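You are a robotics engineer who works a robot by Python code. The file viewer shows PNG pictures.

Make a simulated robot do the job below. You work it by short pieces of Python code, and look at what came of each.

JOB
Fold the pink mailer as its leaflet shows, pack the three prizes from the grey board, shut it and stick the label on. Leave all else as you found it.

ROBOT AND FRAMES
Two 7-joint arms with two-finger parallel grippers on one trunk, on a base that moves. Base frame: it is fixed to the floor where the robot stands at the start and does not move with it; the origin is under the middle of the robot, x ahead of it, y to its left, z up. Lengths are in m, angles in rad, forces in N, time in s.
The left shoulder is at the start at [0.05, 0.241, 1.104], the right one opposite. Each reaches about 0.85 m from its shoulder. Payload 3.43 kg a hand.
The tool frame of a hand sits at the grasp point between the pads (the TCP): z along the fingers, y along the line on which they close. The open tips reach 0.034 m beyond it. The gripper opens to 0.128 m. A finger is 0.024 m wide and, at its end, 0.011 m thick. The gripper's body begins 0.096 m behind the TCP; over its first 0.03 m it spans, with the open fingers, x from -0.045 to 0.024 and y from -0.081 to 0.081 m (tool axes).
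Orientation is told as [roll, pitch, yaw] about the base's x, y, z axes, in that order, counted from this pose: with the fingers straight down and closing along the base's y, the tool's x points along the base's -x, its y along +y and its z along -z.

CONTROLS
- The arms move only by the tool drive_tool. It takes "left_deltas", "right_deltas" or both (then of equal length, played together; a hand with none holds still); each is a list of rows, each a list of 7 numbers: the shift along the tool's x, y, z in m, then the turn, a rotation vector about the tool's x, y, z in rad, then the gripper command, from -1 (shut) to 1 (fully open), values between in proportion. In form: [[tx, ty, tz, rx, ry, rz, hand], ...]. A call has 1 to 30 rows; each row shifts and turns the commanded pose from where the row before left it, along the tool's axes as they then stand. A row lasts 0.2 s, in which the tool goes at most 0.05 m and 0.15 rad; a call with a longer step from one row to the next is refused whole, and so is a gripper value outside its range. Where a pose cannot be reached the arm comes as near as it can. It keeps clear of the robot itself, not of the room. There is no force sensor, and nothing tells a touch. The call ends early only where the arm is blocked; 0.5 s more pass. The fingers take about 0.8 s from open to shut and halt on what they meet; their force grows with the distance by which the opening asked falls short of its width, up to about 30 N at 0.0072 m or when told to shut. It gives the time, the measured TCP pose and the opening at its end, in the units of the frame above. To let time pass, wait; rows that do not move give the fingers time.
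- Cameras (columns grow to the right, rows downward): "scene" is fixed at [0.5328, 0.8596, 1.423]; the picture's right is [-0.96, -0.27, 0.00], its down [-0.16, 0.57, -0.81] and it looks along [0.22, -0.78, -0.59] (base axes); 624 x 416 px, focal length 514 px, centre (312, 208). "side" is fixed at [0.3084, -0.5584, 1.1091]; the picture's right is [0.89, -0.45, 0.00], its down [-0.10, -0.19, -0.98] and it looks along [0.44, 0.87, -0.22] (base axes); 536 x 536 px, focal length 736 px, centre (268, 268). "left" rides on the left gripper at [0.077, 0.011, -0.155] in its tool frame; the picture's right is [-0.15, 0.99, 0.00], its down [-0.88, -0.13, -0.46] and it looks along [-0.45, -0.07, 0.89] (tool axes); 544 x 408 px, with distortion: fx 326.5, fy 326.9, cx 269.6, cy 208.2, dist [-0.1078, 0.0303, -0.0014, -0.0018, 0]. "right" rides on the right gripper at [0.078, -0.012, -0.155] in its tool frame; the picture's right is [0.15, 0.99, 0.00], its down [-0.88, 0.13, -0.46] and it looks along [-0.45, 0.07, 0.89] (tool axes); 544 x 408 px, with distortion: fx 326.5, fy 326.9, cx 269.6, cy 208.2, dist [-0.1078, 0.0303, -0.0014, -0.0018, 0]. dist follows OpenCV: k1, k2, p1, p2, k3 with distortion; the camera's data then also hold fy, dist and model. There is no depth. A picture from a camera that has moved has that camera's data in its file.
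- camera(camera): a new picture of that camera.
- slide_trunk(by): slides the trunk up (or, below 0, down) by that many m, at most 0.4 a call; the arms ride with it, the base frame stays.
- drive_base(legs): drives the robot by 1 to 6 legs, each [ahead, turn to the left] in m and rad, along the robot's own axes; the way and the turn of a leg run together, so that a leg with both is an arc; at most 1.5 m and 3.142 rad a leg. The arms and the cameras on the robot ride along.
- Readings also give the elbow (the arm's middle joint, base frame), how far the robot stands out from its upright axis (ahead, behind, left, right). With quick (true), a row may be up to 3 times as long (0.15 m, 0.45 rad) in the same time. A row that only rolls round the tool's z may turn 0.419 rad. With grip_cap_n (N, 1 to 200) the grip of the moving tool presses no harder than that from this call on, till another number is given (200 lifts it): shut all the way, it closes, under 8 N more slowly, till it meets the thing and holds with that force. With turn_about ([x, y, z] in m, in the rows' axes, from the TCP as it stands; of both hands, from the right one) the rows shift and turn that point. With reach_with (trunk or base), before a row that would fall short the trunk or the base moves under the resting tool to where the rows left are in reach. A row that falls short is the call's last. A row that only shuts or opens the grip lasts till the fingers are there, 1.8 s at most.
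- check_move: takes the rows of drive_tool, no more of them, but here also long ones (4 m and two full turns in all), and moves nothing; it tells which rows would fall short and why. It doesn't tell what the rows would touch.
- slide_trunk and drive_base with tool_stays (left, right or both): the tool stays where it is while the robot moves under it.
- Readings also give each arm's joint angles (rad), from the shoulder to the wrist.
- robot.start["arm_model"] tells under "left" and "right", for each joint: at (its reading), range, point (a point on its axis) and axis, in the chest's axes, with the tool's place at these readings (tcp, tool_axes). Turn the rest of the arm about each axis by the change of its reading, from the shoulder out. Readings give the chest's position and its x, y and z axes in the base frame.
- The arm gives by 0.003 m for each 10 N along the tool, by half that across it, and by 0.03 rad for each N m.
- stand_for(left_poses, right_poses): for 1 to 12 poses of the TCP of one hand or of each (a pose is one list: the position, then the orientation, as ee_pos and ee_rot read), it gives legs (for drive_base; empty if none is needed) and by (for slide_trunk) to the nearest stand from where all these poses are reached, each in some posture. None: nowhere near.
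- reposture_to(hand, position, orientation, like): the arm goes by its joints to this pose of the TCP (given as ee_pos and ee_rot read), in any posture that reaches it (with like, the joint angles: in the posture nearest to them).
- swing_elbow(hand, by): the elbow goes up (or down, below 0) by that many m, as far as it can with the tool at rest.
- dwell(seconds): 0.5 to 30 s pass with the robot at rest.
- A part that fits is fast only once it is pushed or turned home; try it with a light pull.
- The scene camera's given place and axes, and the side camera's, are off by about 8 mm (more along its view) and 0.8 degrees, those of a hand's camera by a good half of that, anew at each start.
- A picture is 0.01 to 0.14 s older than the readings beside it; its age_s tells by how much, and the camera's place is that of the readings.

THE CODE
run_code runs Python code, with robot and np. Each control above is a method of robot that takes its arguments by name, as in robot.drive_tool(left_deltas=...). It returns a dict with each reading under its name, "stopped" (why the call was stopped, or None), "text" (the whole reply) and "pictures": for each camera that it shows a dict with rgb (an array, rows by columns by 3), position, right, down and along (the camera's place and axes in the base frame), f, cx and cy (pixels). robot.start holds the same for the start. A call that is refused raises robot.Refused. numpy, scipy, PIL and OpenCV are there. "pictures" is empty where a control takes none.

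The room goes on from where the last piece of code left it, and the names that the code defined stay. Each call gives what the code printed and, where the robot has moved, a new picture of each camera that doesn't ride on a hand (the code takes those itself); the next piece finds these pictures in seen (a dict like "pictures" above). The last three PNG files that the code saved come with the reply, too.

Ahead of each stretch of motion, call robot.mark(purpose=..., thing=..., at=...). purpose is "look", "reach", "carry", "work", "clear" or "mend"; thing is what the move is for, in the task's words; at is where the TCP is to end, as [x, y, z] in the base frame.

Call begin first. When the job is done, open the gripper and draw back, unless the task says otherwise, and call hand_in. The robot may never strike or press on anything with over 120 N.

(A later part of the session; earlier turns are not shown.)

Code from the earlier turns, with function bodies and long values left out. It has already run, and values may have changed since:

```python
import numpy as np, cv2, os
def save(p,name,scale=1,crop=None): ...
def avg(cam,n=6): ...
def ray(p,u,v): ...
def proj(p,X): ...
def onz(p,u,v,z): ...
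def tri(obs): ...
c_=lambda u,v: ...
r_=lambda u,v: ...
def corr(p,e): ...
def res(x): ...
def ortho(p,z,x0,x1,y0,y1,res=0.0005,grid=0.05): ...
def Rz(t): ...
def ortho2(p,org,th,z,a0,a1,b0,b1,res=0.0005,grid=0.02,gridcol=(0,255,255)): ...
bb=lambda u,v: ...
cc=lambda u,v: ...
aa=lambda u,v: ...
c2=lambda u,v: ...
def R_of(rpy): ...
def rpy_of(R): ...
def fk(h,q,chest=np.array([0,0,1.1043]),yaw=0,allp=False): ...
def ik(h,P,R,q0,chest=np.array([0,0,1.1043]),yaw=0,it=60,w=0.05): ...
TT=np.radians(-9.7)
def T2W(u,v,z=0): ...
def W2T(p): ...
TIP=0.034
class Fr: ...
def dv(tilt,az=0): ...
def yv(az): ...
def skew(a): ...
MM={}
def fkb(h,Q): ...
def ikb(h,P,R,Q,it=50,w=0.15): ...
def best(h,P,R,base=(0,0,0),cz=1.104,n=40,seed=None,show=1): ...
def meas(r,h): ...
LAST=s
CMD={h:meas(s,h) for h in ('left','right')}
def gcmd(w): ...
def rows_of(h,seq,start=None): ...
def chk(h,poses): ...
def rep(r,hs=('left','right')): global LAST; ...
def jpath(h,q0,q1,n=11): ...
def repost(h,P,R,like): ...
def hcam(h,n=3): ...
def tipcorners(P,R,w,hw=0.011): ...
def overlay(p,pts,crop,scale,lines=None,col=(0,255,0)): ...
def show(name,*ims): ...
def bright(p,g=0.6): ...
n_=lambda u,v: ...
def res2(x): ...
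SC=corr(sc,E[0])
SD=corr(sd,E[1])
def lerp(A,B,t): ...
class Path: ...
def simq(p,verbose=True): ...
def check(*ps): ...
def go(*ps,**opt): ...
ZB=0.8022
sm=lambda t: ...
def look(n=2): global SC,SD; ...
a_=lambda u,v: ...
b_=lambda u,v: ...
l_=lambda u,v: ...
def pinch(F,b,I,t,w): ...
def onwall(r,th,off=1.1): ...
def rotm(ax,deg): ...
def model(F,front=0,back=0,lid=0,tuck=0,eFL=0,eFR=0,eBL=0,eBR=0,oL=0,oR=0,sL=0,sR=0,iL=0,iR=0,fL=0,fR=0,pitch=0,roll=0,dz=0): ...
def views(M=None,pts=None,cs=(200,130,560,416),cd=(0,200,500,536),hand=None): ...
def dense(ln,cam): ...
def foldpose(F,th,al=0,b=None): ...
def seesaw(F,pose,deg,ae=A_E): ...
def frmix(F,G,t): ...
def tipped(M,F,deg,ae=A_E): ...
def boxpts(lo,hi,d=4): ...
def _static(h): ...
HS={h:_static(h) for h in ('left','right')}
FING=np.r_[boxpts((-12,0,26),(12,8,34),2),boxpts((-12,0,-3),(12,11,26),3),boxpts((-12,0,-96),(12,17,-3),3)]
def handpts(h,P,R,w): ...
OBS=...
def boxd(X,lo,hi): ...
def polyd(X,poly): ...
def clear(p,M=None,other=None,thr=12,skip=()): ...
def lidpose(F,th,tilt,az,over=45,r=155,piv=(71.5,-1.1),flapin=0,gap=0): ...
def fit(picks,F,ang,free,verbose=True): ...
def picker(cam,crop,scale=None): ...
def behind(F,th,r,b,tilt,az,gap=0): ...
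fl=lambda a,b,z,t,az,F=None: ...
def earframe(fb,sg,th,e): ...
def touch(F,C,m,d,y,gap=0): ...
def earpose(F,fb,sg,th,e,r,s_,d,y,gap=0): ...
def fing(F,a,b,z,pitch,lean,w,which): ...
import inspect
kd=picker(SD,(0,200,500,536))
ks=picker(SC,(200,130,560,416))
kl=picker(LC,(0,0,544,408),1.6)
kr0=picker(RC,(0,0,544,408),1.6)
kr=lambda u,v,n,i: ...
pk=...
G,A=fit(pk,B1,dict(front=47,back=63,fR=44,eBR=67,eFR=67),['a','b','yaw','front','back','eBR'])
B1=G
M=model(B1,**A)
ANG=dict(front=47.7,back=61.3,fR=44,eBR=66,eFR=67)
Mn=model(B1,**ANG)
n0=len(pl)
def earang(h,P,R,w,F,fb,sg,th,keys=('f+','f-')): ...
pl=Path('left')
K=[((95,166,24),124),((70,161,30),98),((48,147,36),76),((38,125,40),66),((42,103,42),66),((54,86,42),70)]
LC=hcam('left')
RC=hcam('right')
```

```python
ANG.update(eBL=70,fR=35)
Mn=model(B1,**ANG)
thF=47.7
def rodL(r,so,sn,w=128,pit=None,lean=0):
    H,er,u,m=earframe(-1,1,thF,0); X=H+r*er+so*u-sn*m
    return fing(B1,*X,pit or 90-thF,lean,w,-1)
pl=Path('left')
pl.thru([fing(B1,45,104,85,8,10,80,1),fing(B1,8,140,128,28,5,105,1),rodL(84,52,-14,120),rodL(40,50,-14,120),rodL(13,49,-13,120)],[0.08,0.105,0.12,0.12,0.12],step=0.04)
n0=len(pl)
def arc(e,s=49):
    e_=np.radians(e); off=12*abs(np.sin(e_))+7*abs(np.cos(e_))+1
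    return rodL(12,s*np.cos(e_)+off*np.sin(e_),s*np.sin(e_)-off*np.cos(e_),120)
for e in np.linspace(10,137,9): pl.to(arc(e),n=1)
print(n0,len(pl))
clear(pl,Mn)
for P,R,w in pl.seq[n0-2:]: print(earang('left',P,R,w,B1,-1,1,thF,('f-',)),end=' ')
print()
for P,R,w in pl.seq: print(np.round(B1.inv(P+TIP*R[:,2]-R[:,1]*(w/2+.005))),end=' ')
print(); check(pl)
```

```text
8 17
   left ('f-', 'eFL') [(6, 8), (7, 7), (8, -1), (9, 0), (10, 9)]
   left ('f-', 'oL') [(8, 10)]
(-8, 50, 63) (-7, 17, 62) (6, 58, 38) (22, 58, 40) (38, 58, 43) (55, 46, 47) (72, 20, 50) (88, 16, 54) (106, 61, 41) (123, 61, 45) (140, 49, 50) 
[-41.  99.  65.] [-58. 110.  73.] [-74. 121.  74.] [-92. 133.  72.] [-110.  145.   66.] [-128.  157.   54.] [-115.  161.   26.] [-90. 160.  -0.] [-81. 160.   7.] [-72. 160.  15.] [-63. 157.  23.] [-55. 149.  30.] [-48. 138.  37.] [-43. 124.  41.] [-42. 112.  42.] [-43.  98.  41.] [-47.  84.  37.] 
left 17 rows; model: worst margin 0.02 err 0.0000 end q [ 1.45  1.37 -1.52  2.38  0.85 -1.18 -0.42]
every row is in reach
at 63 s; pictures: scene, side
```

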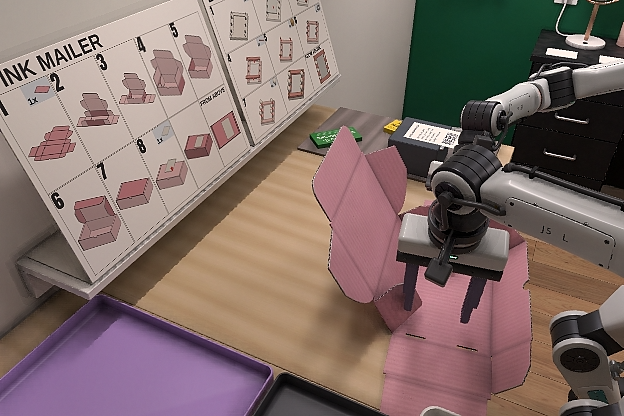

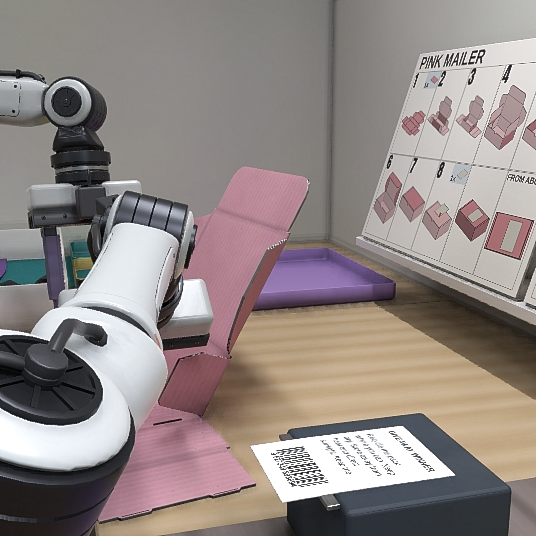

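```python
pl=Path('left')
pl.thru([fing(B1,-30,120,48,12,8,84,-1),fing(B1,-42,175,42,30,3,108,-1),fing(B1,-64,204,22,40,0,120,-1),fing(B1,-93,202,2,42.3,0,120,-1),rodL(13,50,-14,120)],[0.084,0.108,0.12,0.12,0.12],step=0.032)
n0=len(pl)
for e in np.linspace(10,135,9): pl.to(arc(e),n=1)
print(n0,len(pl))
clear(pl,Mn)
for P,R,w in pl.seq: print(np.round(B1.inv(P+TIP*R[:,2]-R[:,1]*(w/2+.005))),np.round(B1.inv(P+TIP*R[:,2]+R[:,1]*(w/2+.005))),round(w*1000))
print(); check(pl); print(MM['left']['rg'].T)
```

```text
8 17
   left ('f+', 'eBL') [(0, 3), (1, -1), (2, 11)]
   left ('f-', 'eFL') [(6, 6), (7, 8), (8, -1), (9, 0), (10, 9)]
   left ('f-', 'oL') [(8, 10)]
[-29. 105.  46.] [ 59. 107.  56.] 78
[-32. 125.  47.] [ 62. 128.  70.] 86
[-37. 146.  46.] [ 62. 150.  83.] 96
[-42. 167.  42.] [ 59. 170.  95.] 105
[-52. 188.  33.] [ 49. 190. 103.] 113
[-72. 203.  17.] [ 27. 203. 101.] 120
[-91. 191.   2.] [  5. 191.  89.] 120
[-91. 160.  -1.] [  6. 160.  87.] 120
[-81. 160.   7.] [ 16. 160.  94.] 120
[-72. 160.  14.] [ 24. 160. 102.] 120
[-64. 157.  22.] [ 33. 157. 110.] 120
[-55. 150.  30.] [ 41. 150. 117.] 120
[-48. 139.  36.] [ 48. 139. 124.] 120
[-44. 125.  40.] [ 52. 125. 128.] 120
[-42. 113.  42.] [ 54. 113. 130.] 120
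[-43.  99.  41.] [ 54.  99. 129.] 120
[-46.  86.  38.] [ 50.  86. 125.] 120

left 17 rows; model: worst margin 0.11 err 0.0000 end q [ 1.42  1.37 -1.48  2.38  0.85 -1.18 -0.44]
every row is in reach
[[-1.1519 -0.4014 -2.5656  0.0349 -2.8623 -2.0071 -3.002 ]
 [ 2.9671  2.5656  2.5656  2.5133  2.8623  2.0071  3.002 ]]
at 63 s; pictures: scene, side
```

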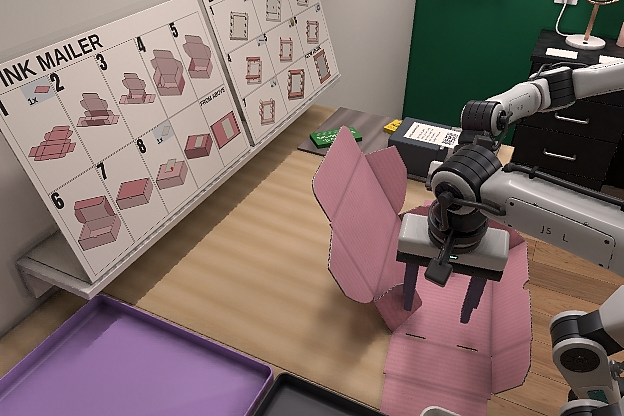

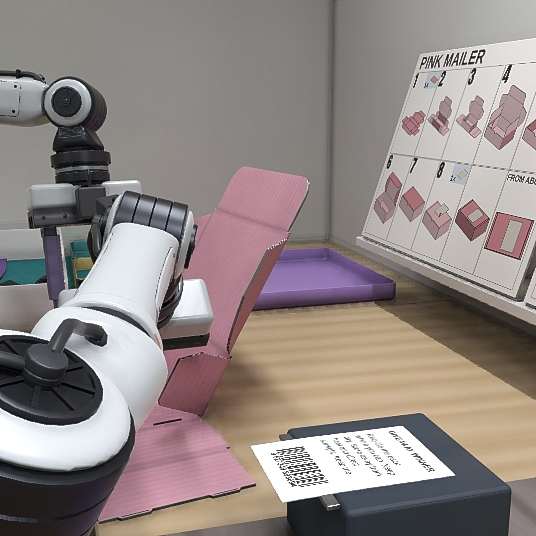

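```python
pl=Path('left')
pl.thru([fing(B1,-30,120,48,12,8,84,-1),fing(B1,-42,175,42,30,3,108,-1),fing(B1,-64,207,22,40,0,122,-1),fing(B1,-97,206,-1,42.3,0,122,-1),rodL(12,51,-17,122)],[0.084,0.108,0.122,0.122,0.122],n=9)
clear(pl,Mn,skip=('eBL',)); print([round(s[2]*1000) for s in pl.seq])
def arc(e,s=49):
    e_=np.radians(e); off=12*abs(np.sin(e_))+7*abs(np.cos(e_))+1
    return rodL(12,s*np.cos(e_)+off*np.sin(e_),s*np.sin(e_)-off*np.cos(e_),122)
for e in np.linspace(8,134,9): pl.to(arc(e),n=1)
robot.mark(purpose='work',thing='front-left ear of the pink mailer',at=[float(x) for x in pl.cur[0]])
r=go(pl)
look(); LC=hcam('left'); RC=hcam('right')
views(model(B1,**dict(ANG,eFL=137)),hand=[LC,RC])
```

```text
left ('f-', 'eFL') [(7, 11), (8, 11)]
[77, 84, 91, 99, 107, 115, 122, 122, 122]
left t 66.9 err mm [2.2 1.4 1.2] rot [0.001 0.001 0.001] open 0.1218 q [ 1.74  1.36 -1.84  2.37  0.85 -1.12 -0.39]
right t 66.9 err mm [0.7 1.  7.2] rot [ 0.017 -0.006 -0.001] open 0.0001 q [ 1.12  0.17 -1.25  1.4  -1.8   1.02 -0.38]
chest [-0.0007, -0.0005, 1.1055]
at 67 s; pictures: scene, side, a.png, b.png, c.png
```

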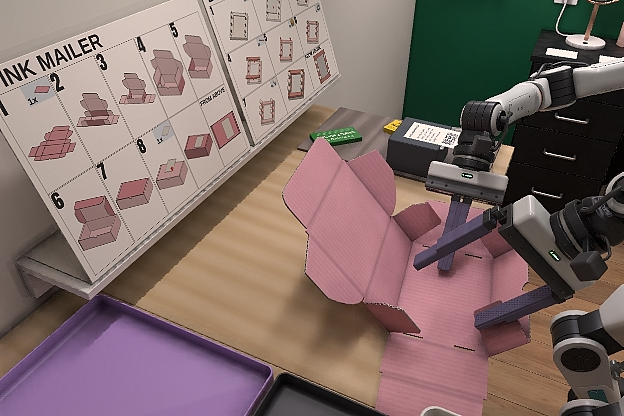

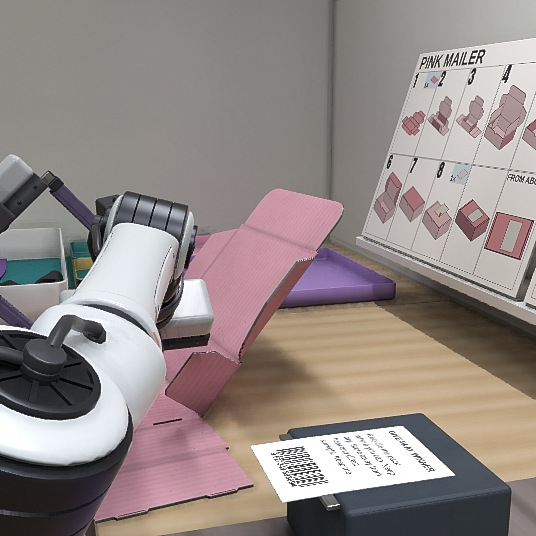

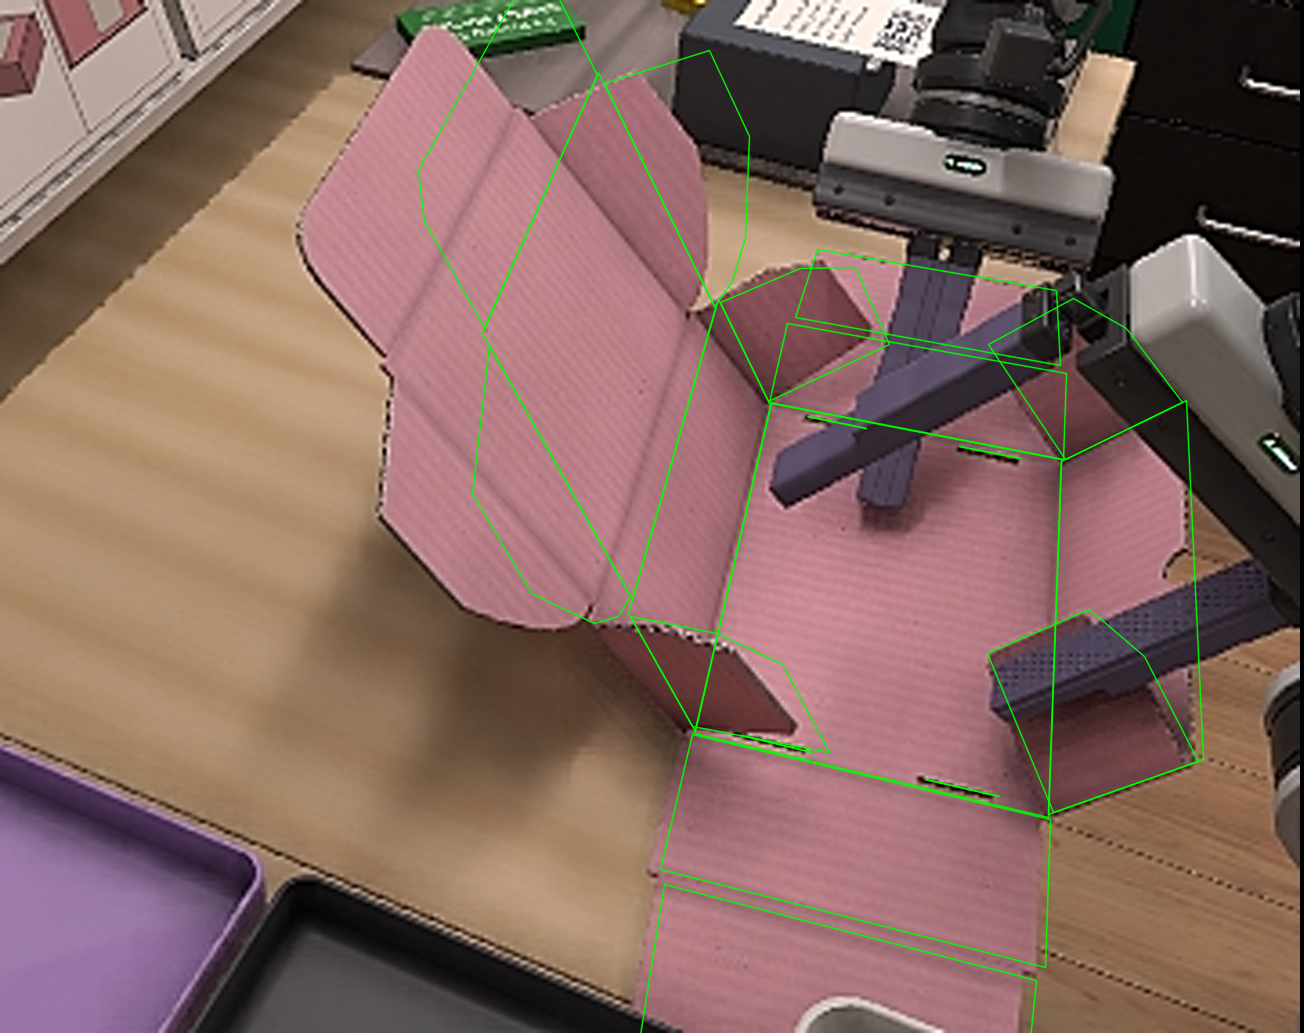

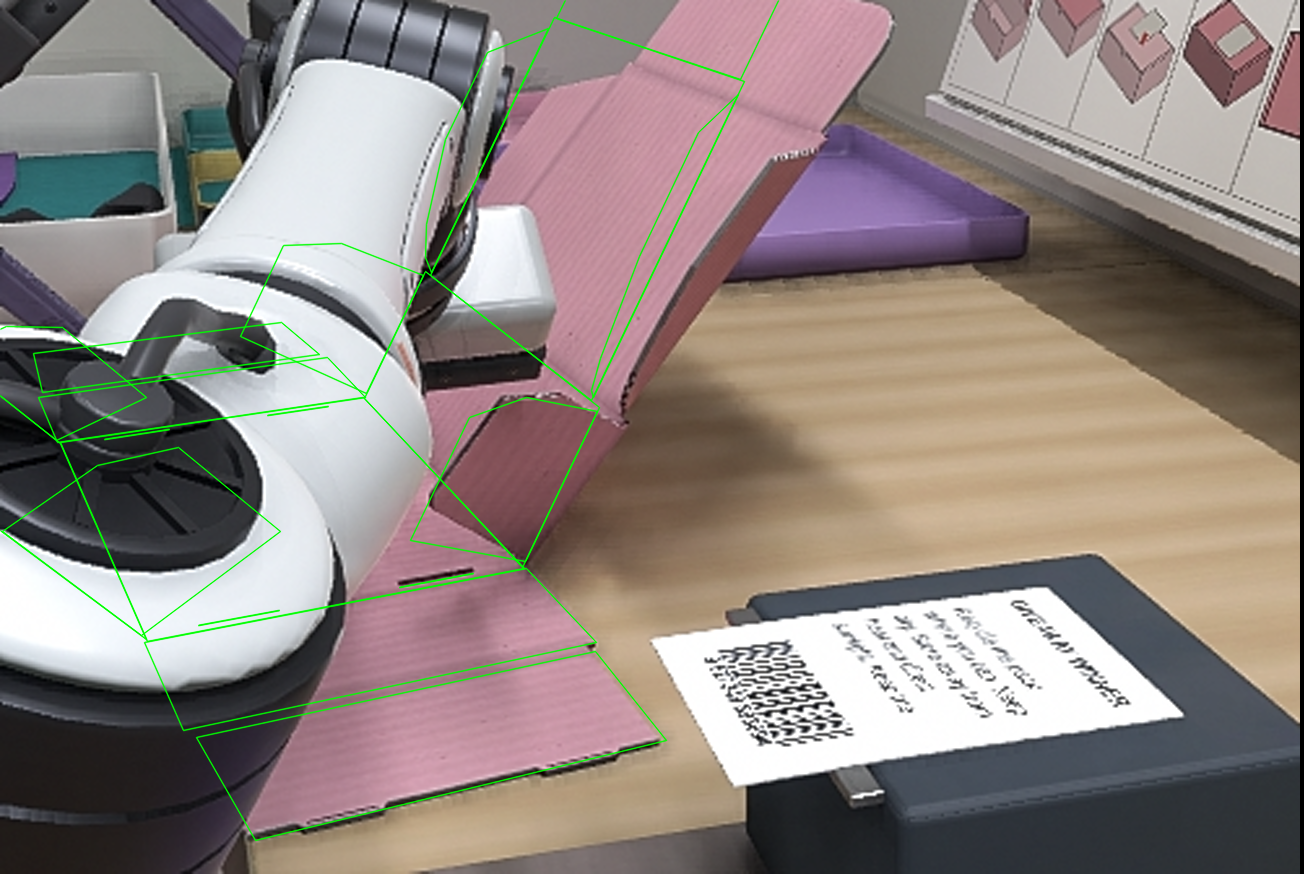

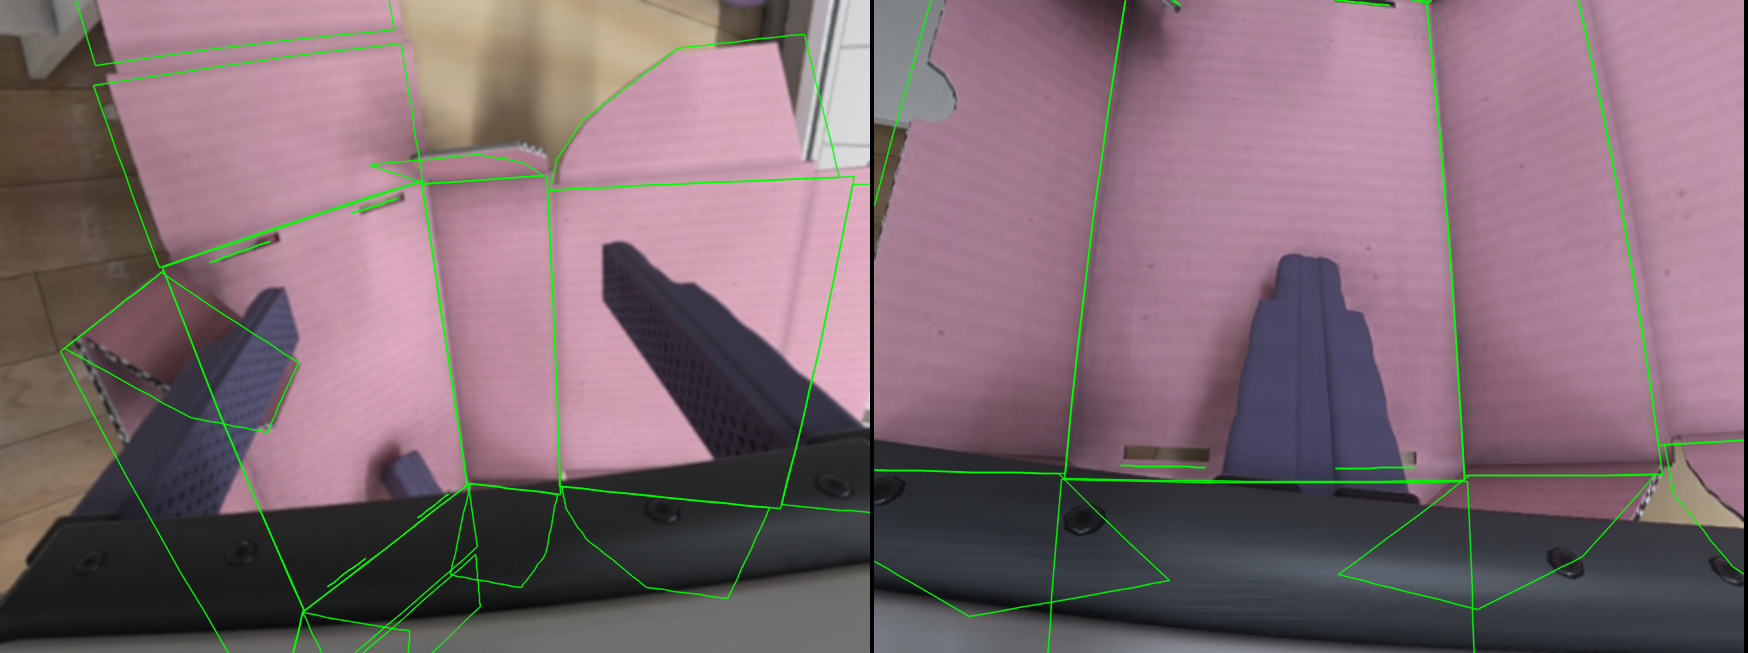

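```python
def pickers():
    global kd,ks,kl,kr
    kd=picker(SD,(0,200,500,536)); ks=picker(SC,(200,130,560,416)); kl=picker(LC,(0,0,544,408),1.6); k0=picker(RC,(0,0,544,408),1.6); kr=lambda u,v,n,i:k0(u-874,v,n,i)
pickers()
pk=[kd(665,741,'iR',2),kd(247,838,'iR',3),kd(595,643,'oR',2),kd(824,133,'lid',3),kd(430,502,'eBR',1),
    kl(403,199,'slotL1',1),kl(278,238,'slotL-1',0),kl(107,76,'oL',3),kl(413,157,'eBL',1),kl(777,43,'fL',4),
    kr(1209,454,'slotR-1',0),kr(1124,453,'slotR-1',1),kr(1416,458,'slotR1',1),
    ks(385,358,'lid',2),ks(380,515,'fL',4),ks(797,728,'eBL',1),ks(651,873,'oL',2),ks(1038,968,'oL',3),ks(1195,760,'front',2),ks(872,335,'eBR',1),ks(640,72,'fR',4)]
G,A=fit(pk,B1,ANG,['a','b','yaw','front','back','eBR','eBL','fR','lid'])
B1=G; ANG=A; print(W2T(B1.c),np.degrees(B1.th-TT))
views(model(B1,**dict(ANG,eFL=137)),hand=[LC,RC])
```

```text
{'a': 2.7, 'b': 1.4, 'yaw': -0.9, 'front': 47.3, 'back': 47.3, 'eBR': 68.0, 'eBL': 70.4, 'fR': 36.9, 'lid': 3.7} res px [1.3 0.7 0.5 0.2 0.6 2.6 2.4 0.7 1.1 2.4 4.7 3.5 4.7 0.4 0.9 1.  2.5 2.5 1.4 2.8 1.4]
[0.4462 0.2901 0.8022] 7.940771758866089
at 67 s; pictures: a.png, b.png, c.png
```

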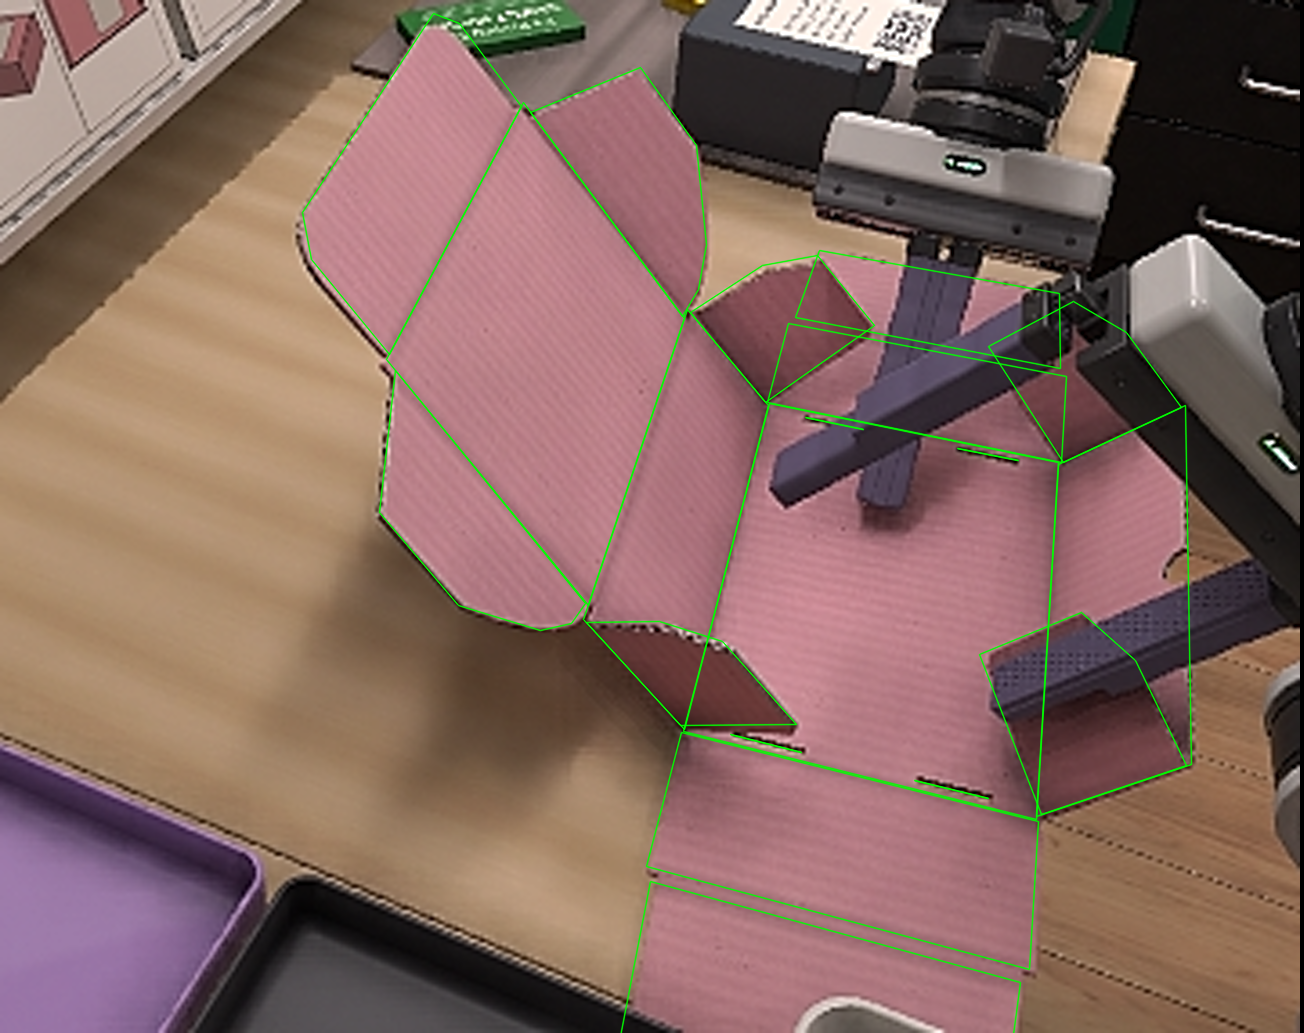

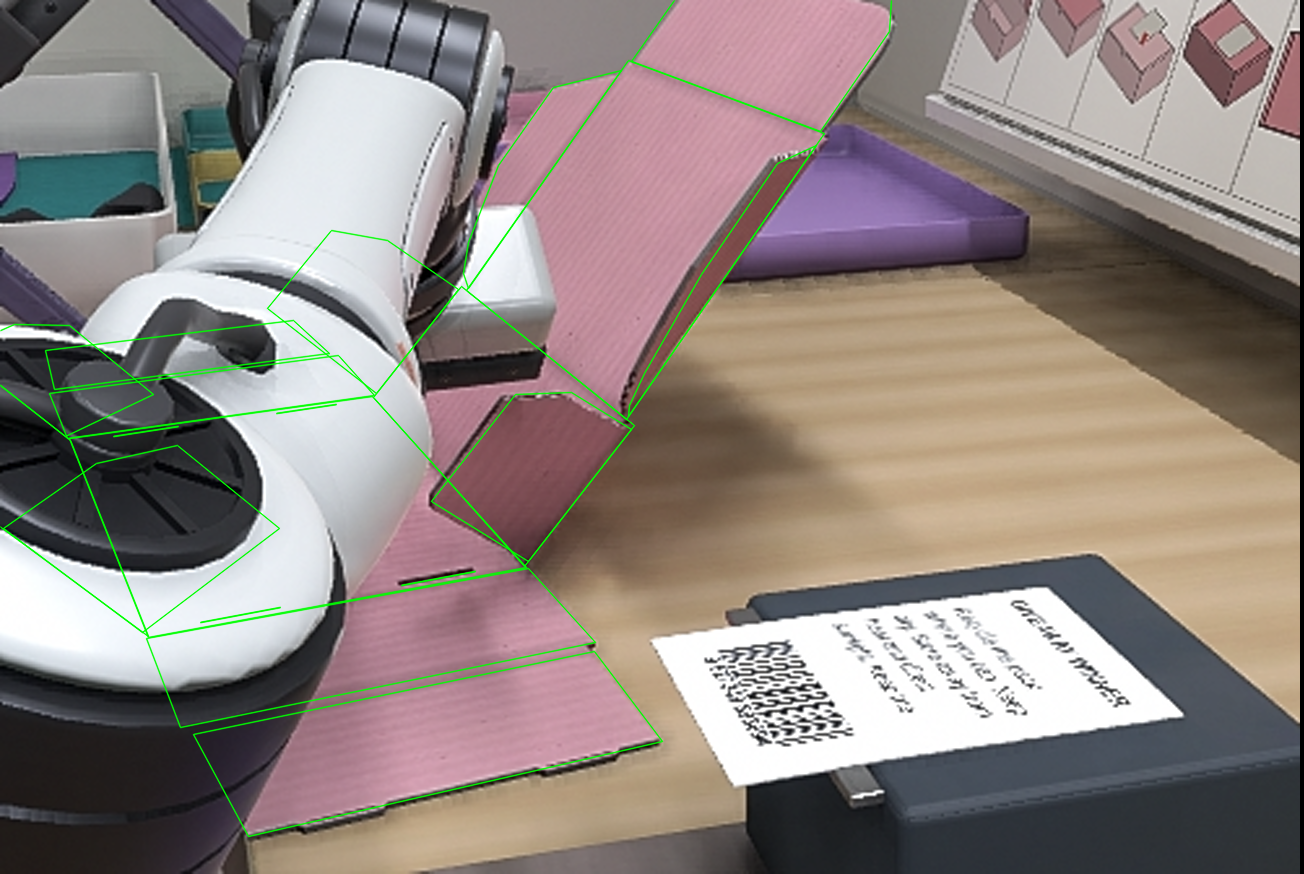

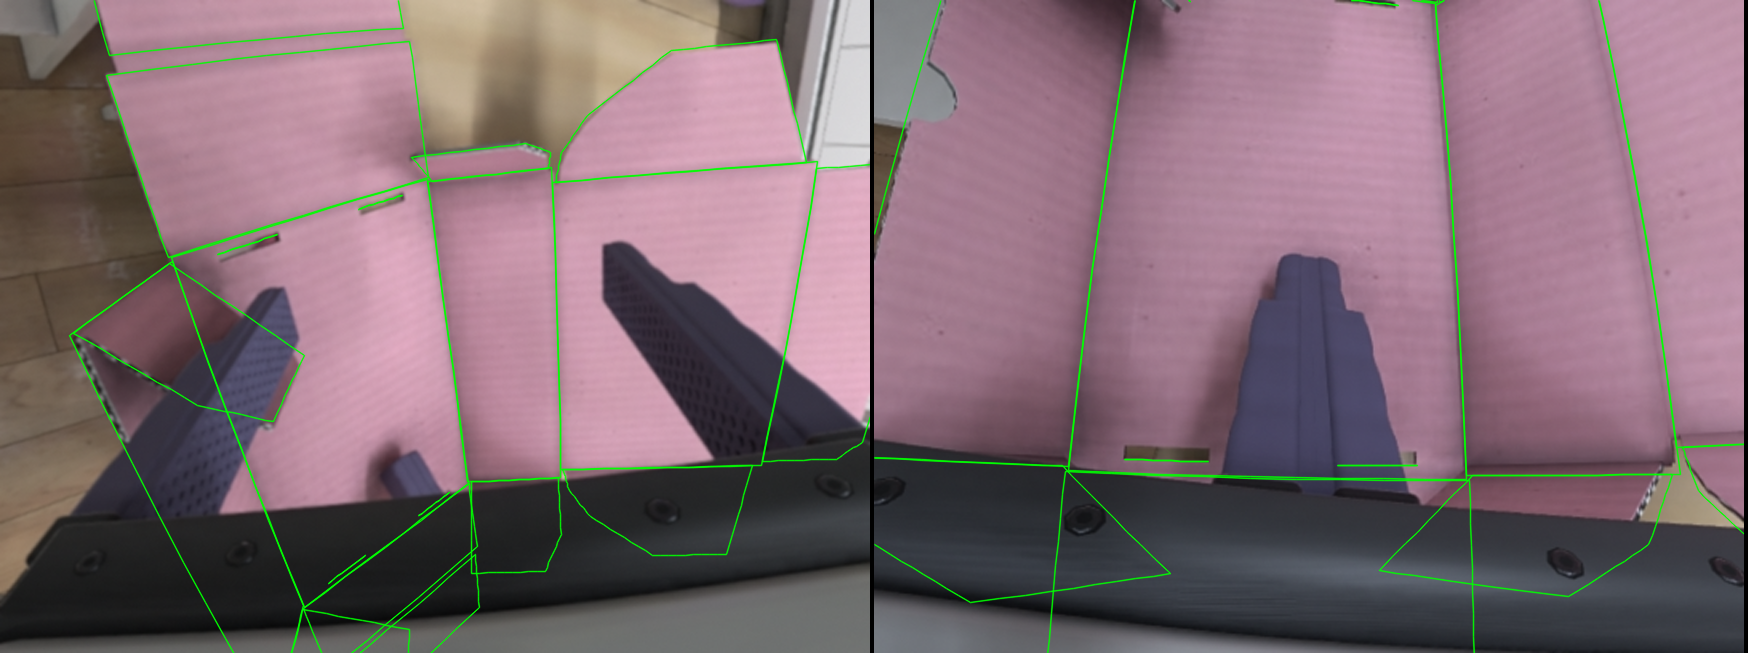

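```python
ANG.update(eFL=70,eBL=70,eBR=68)
def wingang(h,P,R,w,F,sg,key):
    X=F.inv(handpts(h,P,R,w)[key]); so=sg*X[:,1]-112.5; sn=X[:,2]+1.1; s=np.hypot(so,sn)
    k=(s<146)&(abs(X[:,0])<np.interp(s,[0,70,76,144],[72.5,72.5,69.5,66]))
    if not k.any(): return None
    a=np.degrees(np.arctan2(sn[k],so[k])); i=a.argmax(); return round(a[i]),round(X[k][i,0]),round(s[k][i])
def wingL(phi,rho=106,w=122):
    p=np.interp(phi,[0,60,112],[57,46,38]); f=np.radians(phi); pr=np.radians(p)
    # finger centre line where it crosses the wing's front edge (a=-69)
    off=12*abs(np.sin(f))+(6/np.sin(pr)+1)*np.cos(f)
    C=np.array([-69,112.5+rho*np.cos(f)+off*np.sin(f),-1.1+rho*np.sin(f)-off*np.cos(f)])
    d=np.array([np.sin(pr),0,-np.cos(pr)])
    return fing(B1,*(C+d*27),p,0,w,-1)
pl=Path('left')
pl.thru([fing(B1,-52,140,42,45,0,122,-1),fing(B1,-92,196,18,54,0,122,-1),fing(B1,-88,217,-4,57,0,122,-1),wingL(-2.5)],n=8)
n0=len(pl); clear(pl,model(B1,**ANG))
phis=np.linspace(6,112,11)
for f in phis: pl.to(wingL(f,rho=np.interp(f,[0,90,112],[106,106,100])),n=1)
for i,(P,R,w) in enumerate(pl.seq): print(i,np.round(B1.inv(P+TIP*R[:,2]-R[:,1]*(w/2+.005))),wingang('left',P,R,w,B1,1,'f-'),wingang('left',P,R,w,B1,1,'f+'))
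clear(pl,lambda i:model(B1,**dict(ANG,oL=0 if i<n0 else phis[i-n0])),thr=20)
check(pl)
```

```text
left ('f-', 'eFL') [(0, -1), (1, -1)]
   left ('f-', 'iL') [(6, 6), (7, 5)]
0 [-51. 110.  40.] (110, -53, 42) (96, 41, 129)
1 [-55. 135.  39.] (81, -71, 64) (86, 20, 146)
2 [-65. 156.  34.] (57, -72, 58) (77, 17, 146)
3 [-77. 175.  27.] None (70, 2, 146)
4 [-88. 194.  17.] None (62, -16, 146)
5 [-87. 212.   0.] None (53, -31, 146)
6 [-68. 217. -16.] (-5, -67, 117) (50, -11, 146)
7 [-46. 218. -29.] (-4, -67, 118) (50, -28, 146)
8 [-47. 219. -15.] (4, -66, 95) (50, 9, 146)
9 [-47. 217.   2.] (14, -66, 96) (50, 32, 146)
10 [-48. 213.  19.] (25, -66, 97) None
11 [-48. 205.  35.] (36, -66, 99) None
12 [-49. 194.  50.] (46, -66, 101) None
13 [-50. 180.  63.] (57, -66, 103) None
14 [-50. 163.  74.] (68, -66, 105) None
15 [-51. 144.  81.] (80, -66, 108) None
16 [-51. 123.  85.] (91, -53, 84) None
17 [-52. 102.  81.] (106, -54, 83) None
18 [-52.  82.  73.] (121, -55, 84) None
   left ('f-', 'eFL') [(0, -1), (1, -1), (2, 19), (14, 17), (15, 3), (16, 6), (17, 18)]
   left ('f-', 'iL') [(5, 15), (6, 6), (7, 5), (8, 1), (9, 1), (10, 1), (11, 1), (12, 1), (13, 1), (14, 0), (15, 0), (16, -1), (17, -1), (18, -1)]
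   left ('f-', 'oL') [(13, 18), (14, 15), (15, 12), (16, 13), (17, 10), (18, 6)]
left 19 rows; model: worst margin 0.11 err 0.0000 end q [ 1.41  1.32 -1.3   2.31  1.06 -1.3  -0.56]
every row is in reach
at 67 s; pictures: scene, side
```

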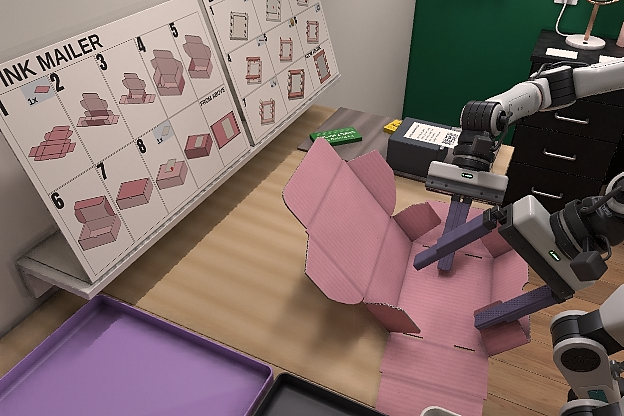

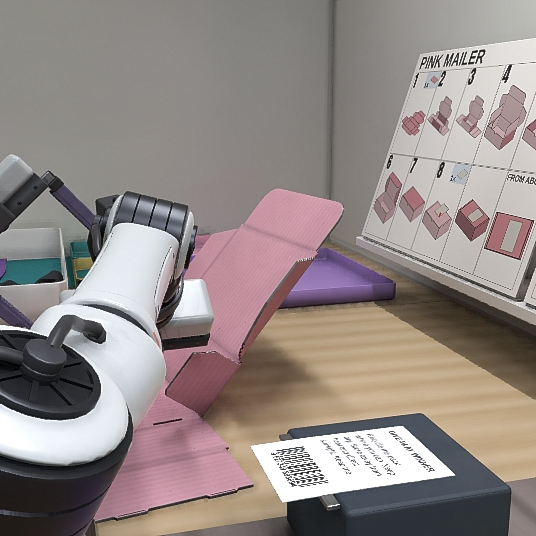

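```python
pl=Path('left')
pl.thru([fing(B1,-52,140,42,45,0,122,-1),fing(B1,-96,196,18,54,0,122,-1),fing(B1,-90,217,-7,57,0,122,-1),wingL(-3)],n=8)
n0=len(pl)
phis=np.linspace(6,108,11)
for f in phis: pl.to(wingL(f,rho=np.interp(f,[0,90,112],[106,106,102])),n=1)
print(wingang('left',*pl.cur,B1,1,'f-'))
robot.mark(purpose='work',thing='left side wall of the pink mailer',at=[float(x) for x in pl.cur[0]])
r=go(pl)
look(); LC=hcam('left'); RC=hcam('right')
views(model(B1,**dict(ANG,oL=115,eFL=120,eBL=120)),hand=[LC,RC])
```

```text
(115, -54, 85)
left t 71.2 err mm [-0.2  1.4 -1.6] rot [ 0.016  0.002 -0.   ] open 0.1219 q [ 1.78  1.34 -1.68  2.31  1.09 -1.23 -0.55]
right t 71.2 err mm [0.7 0.7 7.2] rot [ 0.014 -0.005  0.002] open 0.0001 q [ 1.13  0.17 -1.25  1.41 -1.8   1.03 -0.38]
chest [-0.0024, -0.0001, 1.1037]
at 72 s; pictures: scene, side, a.png, b.png, c.png
```

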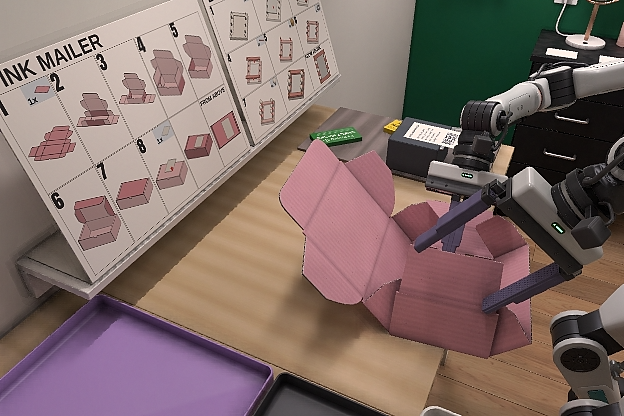

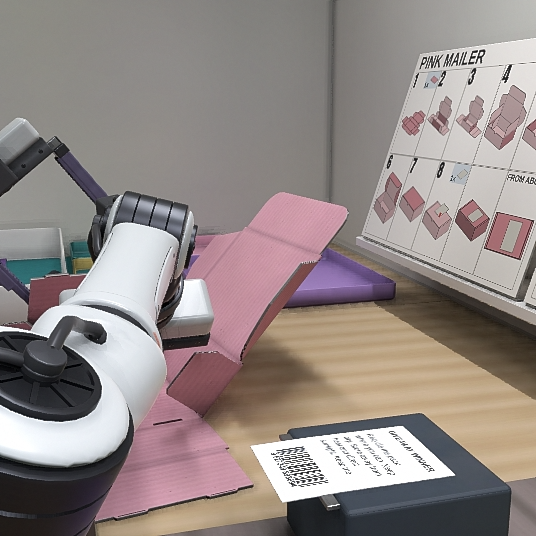

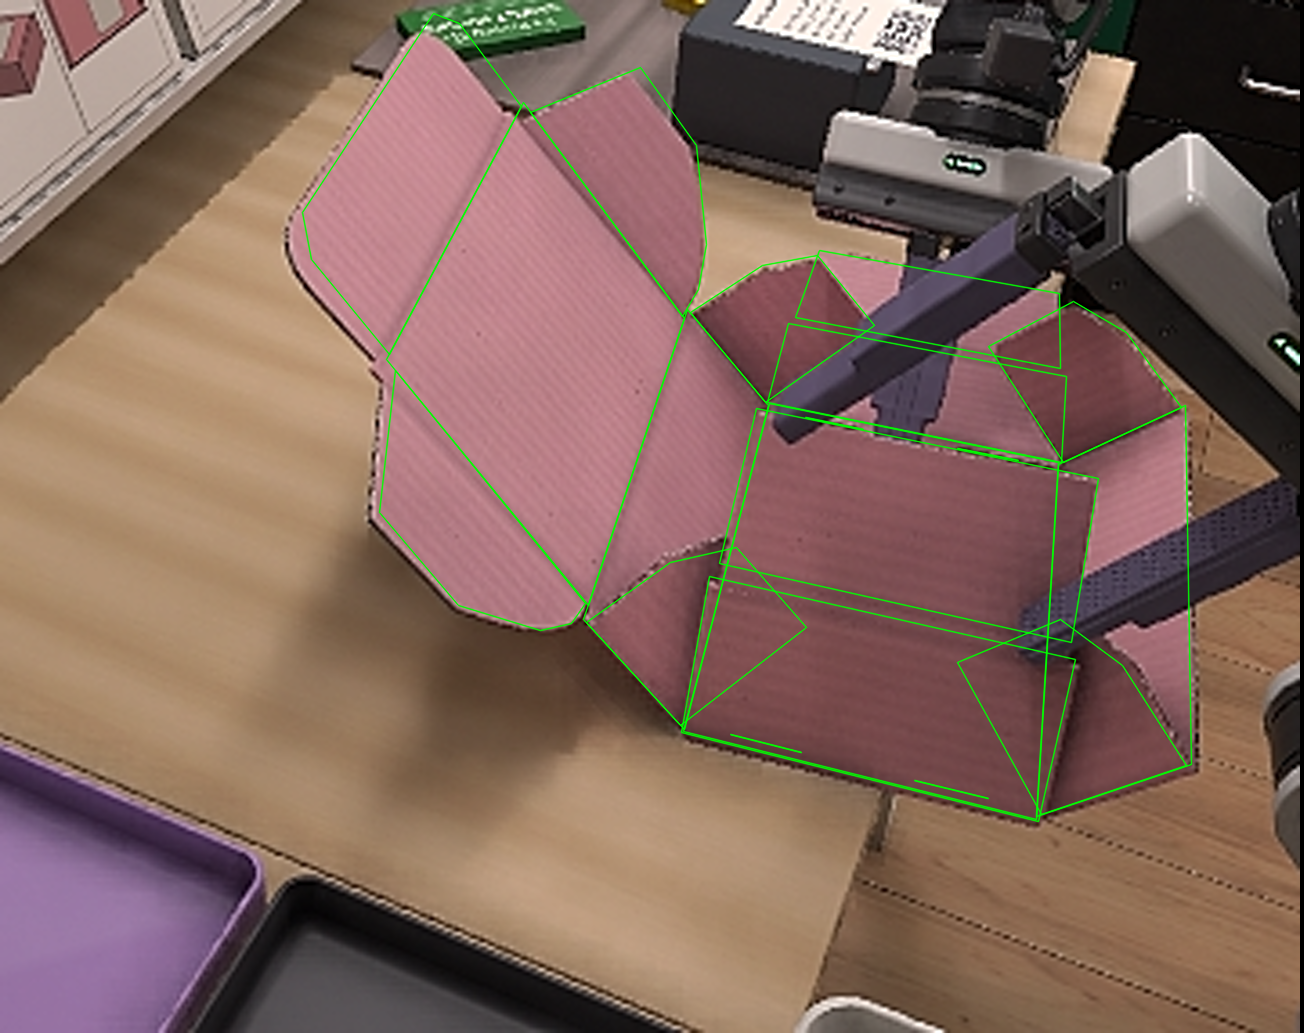

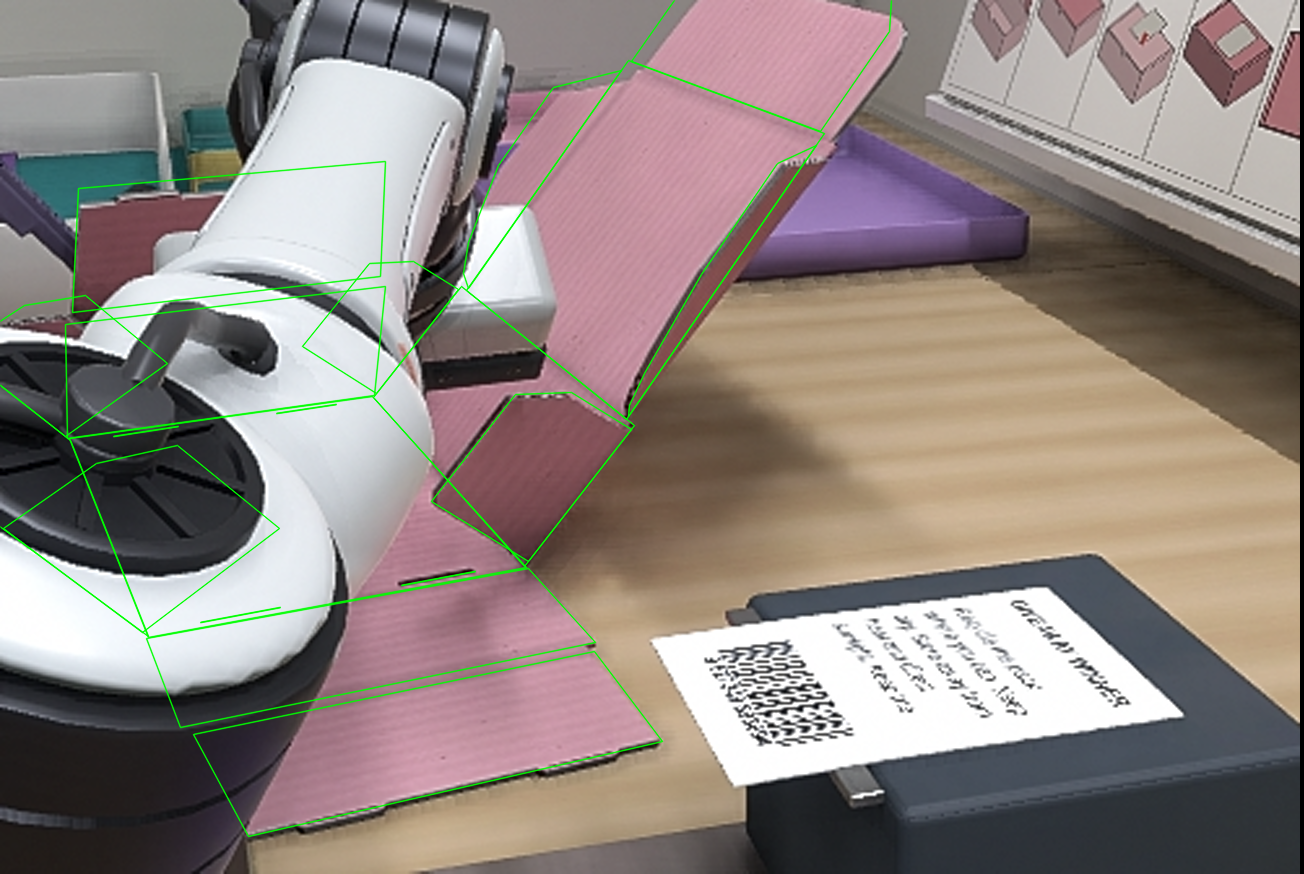

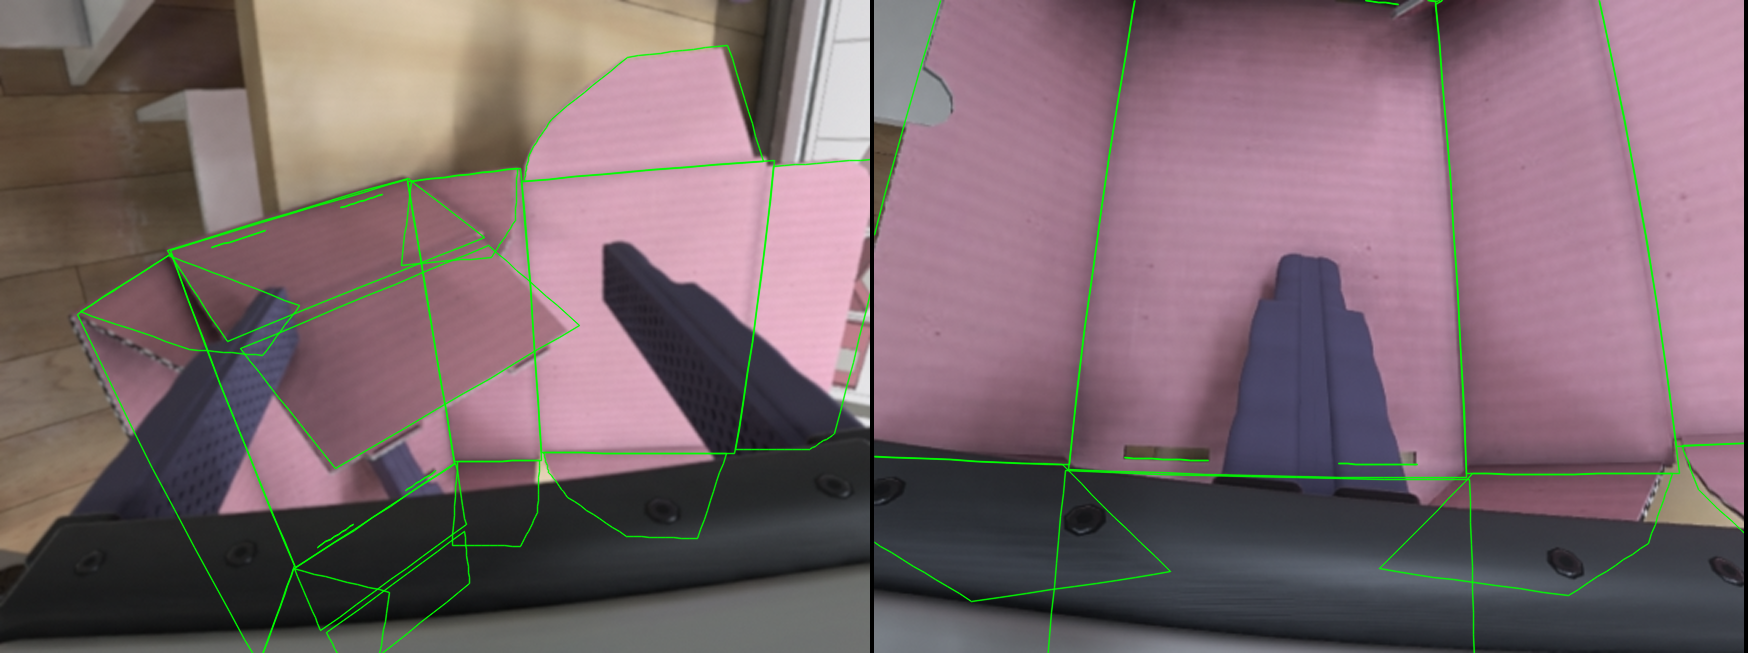

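```python
ANG.update(back=46,lid=2,oL=57,fR=36)
bG2=-5
def wallgrip(F,th,w,r=30,b=None,al=0):
    t=np.radians(th); c=np.array([-71.5-r*np.cos(t),bG2 if b is None else b,-1.1+r*np.sin(t)]); p=np.radians(90-th-al)
    return F.tip(*c,(np.sin(p),0,-np.cos(p)),(np.cos(p),0,np.sin(p)))
pl=Path('left')
pl.thru([fing(B1,-92,84,108,36,0,122,-1),fing(B1,-125,30,105,26,0,100,-1),wallgrip(B1,70,76,r=88),wallgrip(B1,70,76)],[0.122,0.1,0.076,0.076],step=0.036)
for P,R,w in pl.seq: print(np.round(B1.inv(P+TIP*R[:,2]-R[:,1]*(w/2+.005))),np.round(B1.inv(P+TIP*R[:,2]+R[:,1]*(w/2+.005))),round(w*1000))
clear(pl,lambda i:model(B1,**dict(ANG,oL=57+61*np.exp(-max(0,i-0.5)*0.2/0.7),eFL=70+55*np.exp(-max(0,i-0.5)*0.2/0.7))),thr=14)
check(pl)
BT=Fr(T2W(0.4515,0.287,ZB),TT)
def rf(F,N,p,l,w,yaw=0):
    Q=rotm((0,0,1),yaw)@rotm((1,0,0),l)@rotm((0,-1,0),p); d=Q@np.array([0,0,-1.]); y=Q@np.array([1.,0,0])
    return F.tip(*(np.array(N,float)+y*(w/2+5)),d,y)
q=np.array(LAST['right_joint angles'])
for nm,a in [('hook',((-47,-218,-29),57,0,124)),('45',((-48,-190,50),48,20,124)),('90',((-50,-122,95),18,50,124)),('107',((-20,-95,85),0,60,124)),('fold',((55,-90,105),0,62,126)),('roll',((15,-68,75),0,60,52)),('cage',((-5,-122,45),0,60,72,14))]:
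    P,R=rf(BT,*a); q,e,m,el=best('right',P,R,seed=q)[0]; print(nm,np.round(q,2),round(e,4),round(m,2),np.round(el,2))
```

```text
[-79.  84.  98.] [ 26.  84. 176.] 121
[-103.   65.  107.] [  1.  65. 174.] 114
[-119.   40.  104.] [-18.  40. 157.] 104
[-131.   19.   92.] [-38.  19. 134.] 92
[-138.    2.   72.] [-53.   2. 104.] 81
[-133.   -5.   43.] [-52.  -5.  72.] 76
[-122.   -5.   12.] [-41.  -5.  42.] 76
   left ('f-', 'iL') [(0, 13)]
   left ('f-', 'front') [(5, 10), (6, 10)]
left 7 rows; model: worst margin 0.09 err 0.0000 end q [ 1.61  1.03 -1.7   2.36  1.18 -1.4  -0.23]
every row is in reach
hook [ 1.84 -0.2  -2.18  2.06 -2.26  1.68  1.01] 0.0 0.2 [ 0.34 -0.16  1.17]
45 [ 1.98  0.14 -2.01  2.26 -2.31  1.45  1.05] 0.0 0.25 [ 0.34 -0.27  1.22]
90 [ 1.49  0.63 -1.58  2.07 -2.18  0.76  0.42] 0.0 0.44 [ 0.31 -0.41  1.08]
107 [ 1.31  0.52 -1.46  1.58 -1.26  0.6  -0.64] 0.0 0.92 [ 0.32 -0.38  1.03]
fold [ 1.27  0.37 -1.28  1.21 -1.11  0.81 -0.92] 0.0 0.78 [ 0.33 -0.34  1.02]
roll [ 1.24  0.43 -1.39  1.52 -1.37  0.63 -0.6 ] 0.0 0.83 [ 0.33 -0.35  1.01]
cage [ 1.12  0.44 -1.25  1.35 -1.11  0.94 -1.1 ] 0.0 0.84 [ 0.31 -0.35  0.98]
at 72 s; pictures: scene, side
```

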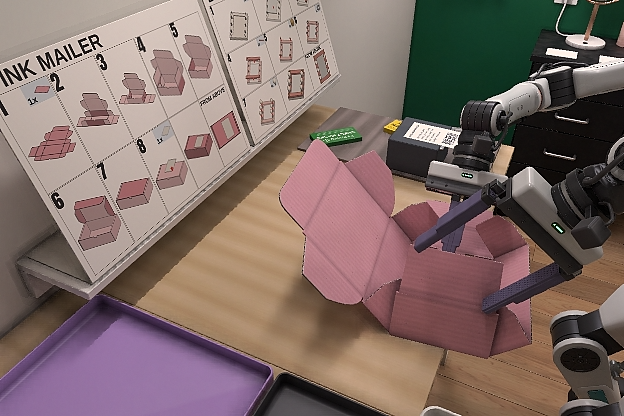

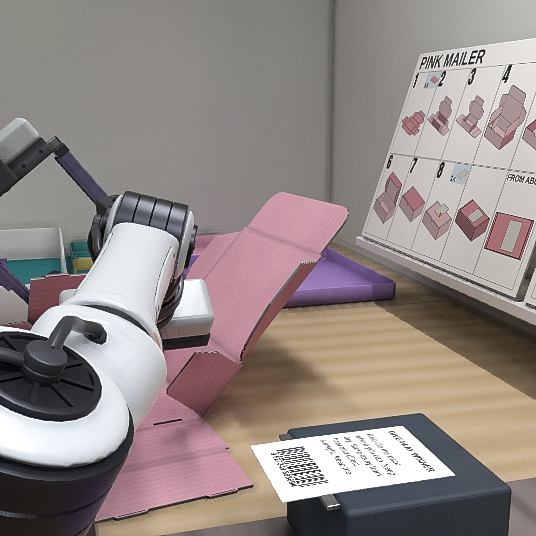

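```python
bG2=-8
pl=Path('left')
pl.thru([fing(B1,-92,84,110,36,0,122,-1),fing(B1,-125,28,106,26,0,100,-1),wallgrip(B1,70,80,r=88),wallgrip(B1,70,78)],[0.122,0.1,0.08,0.076],n=8)
print([round(s[2]*1000,1) for s in pl.seq])
for w in (0.056,0.036,0.016,0.0,0.0): pl.wait(1,w)
robot.mark(purpose='reach',thing='front wall of the pink mailer',at=[float(x) for x in pl.cur[0]])
r=go(pl)
look(); LC=hcam('left'); RC=hcam('right')
ANG.update(front=70)
views(model(B1,**ANG),hand=[LC,RC])
```

```text
[np.float64(121.9), np.float64(116.8), np.float64(108.1), np.float64(98.8), np.float64(89.9), np.float64(82.1), np.float64(78.0), np.float64(76.0)]
left t 75.6 err mm [ 0.3  0.6 -1.1] rot [-0.002  0.002  0.004] open 0.0027 q [ 1.67  1.02 -1.76  2.37  1.19 -1.38 -0.2 ]
right t 75.6 err mm [1.3 0.5 6.3] rot [ 0.012 -0.005 -0.   ] open 0.0001 q [ 1.13  0.17 -1.25  1.41 -1.8   1.03 -0.38]
chest [-0.0022, -0.0009, 1.102]
at 76 s; pictures: scene, side, a.png, b.png, c.png
```

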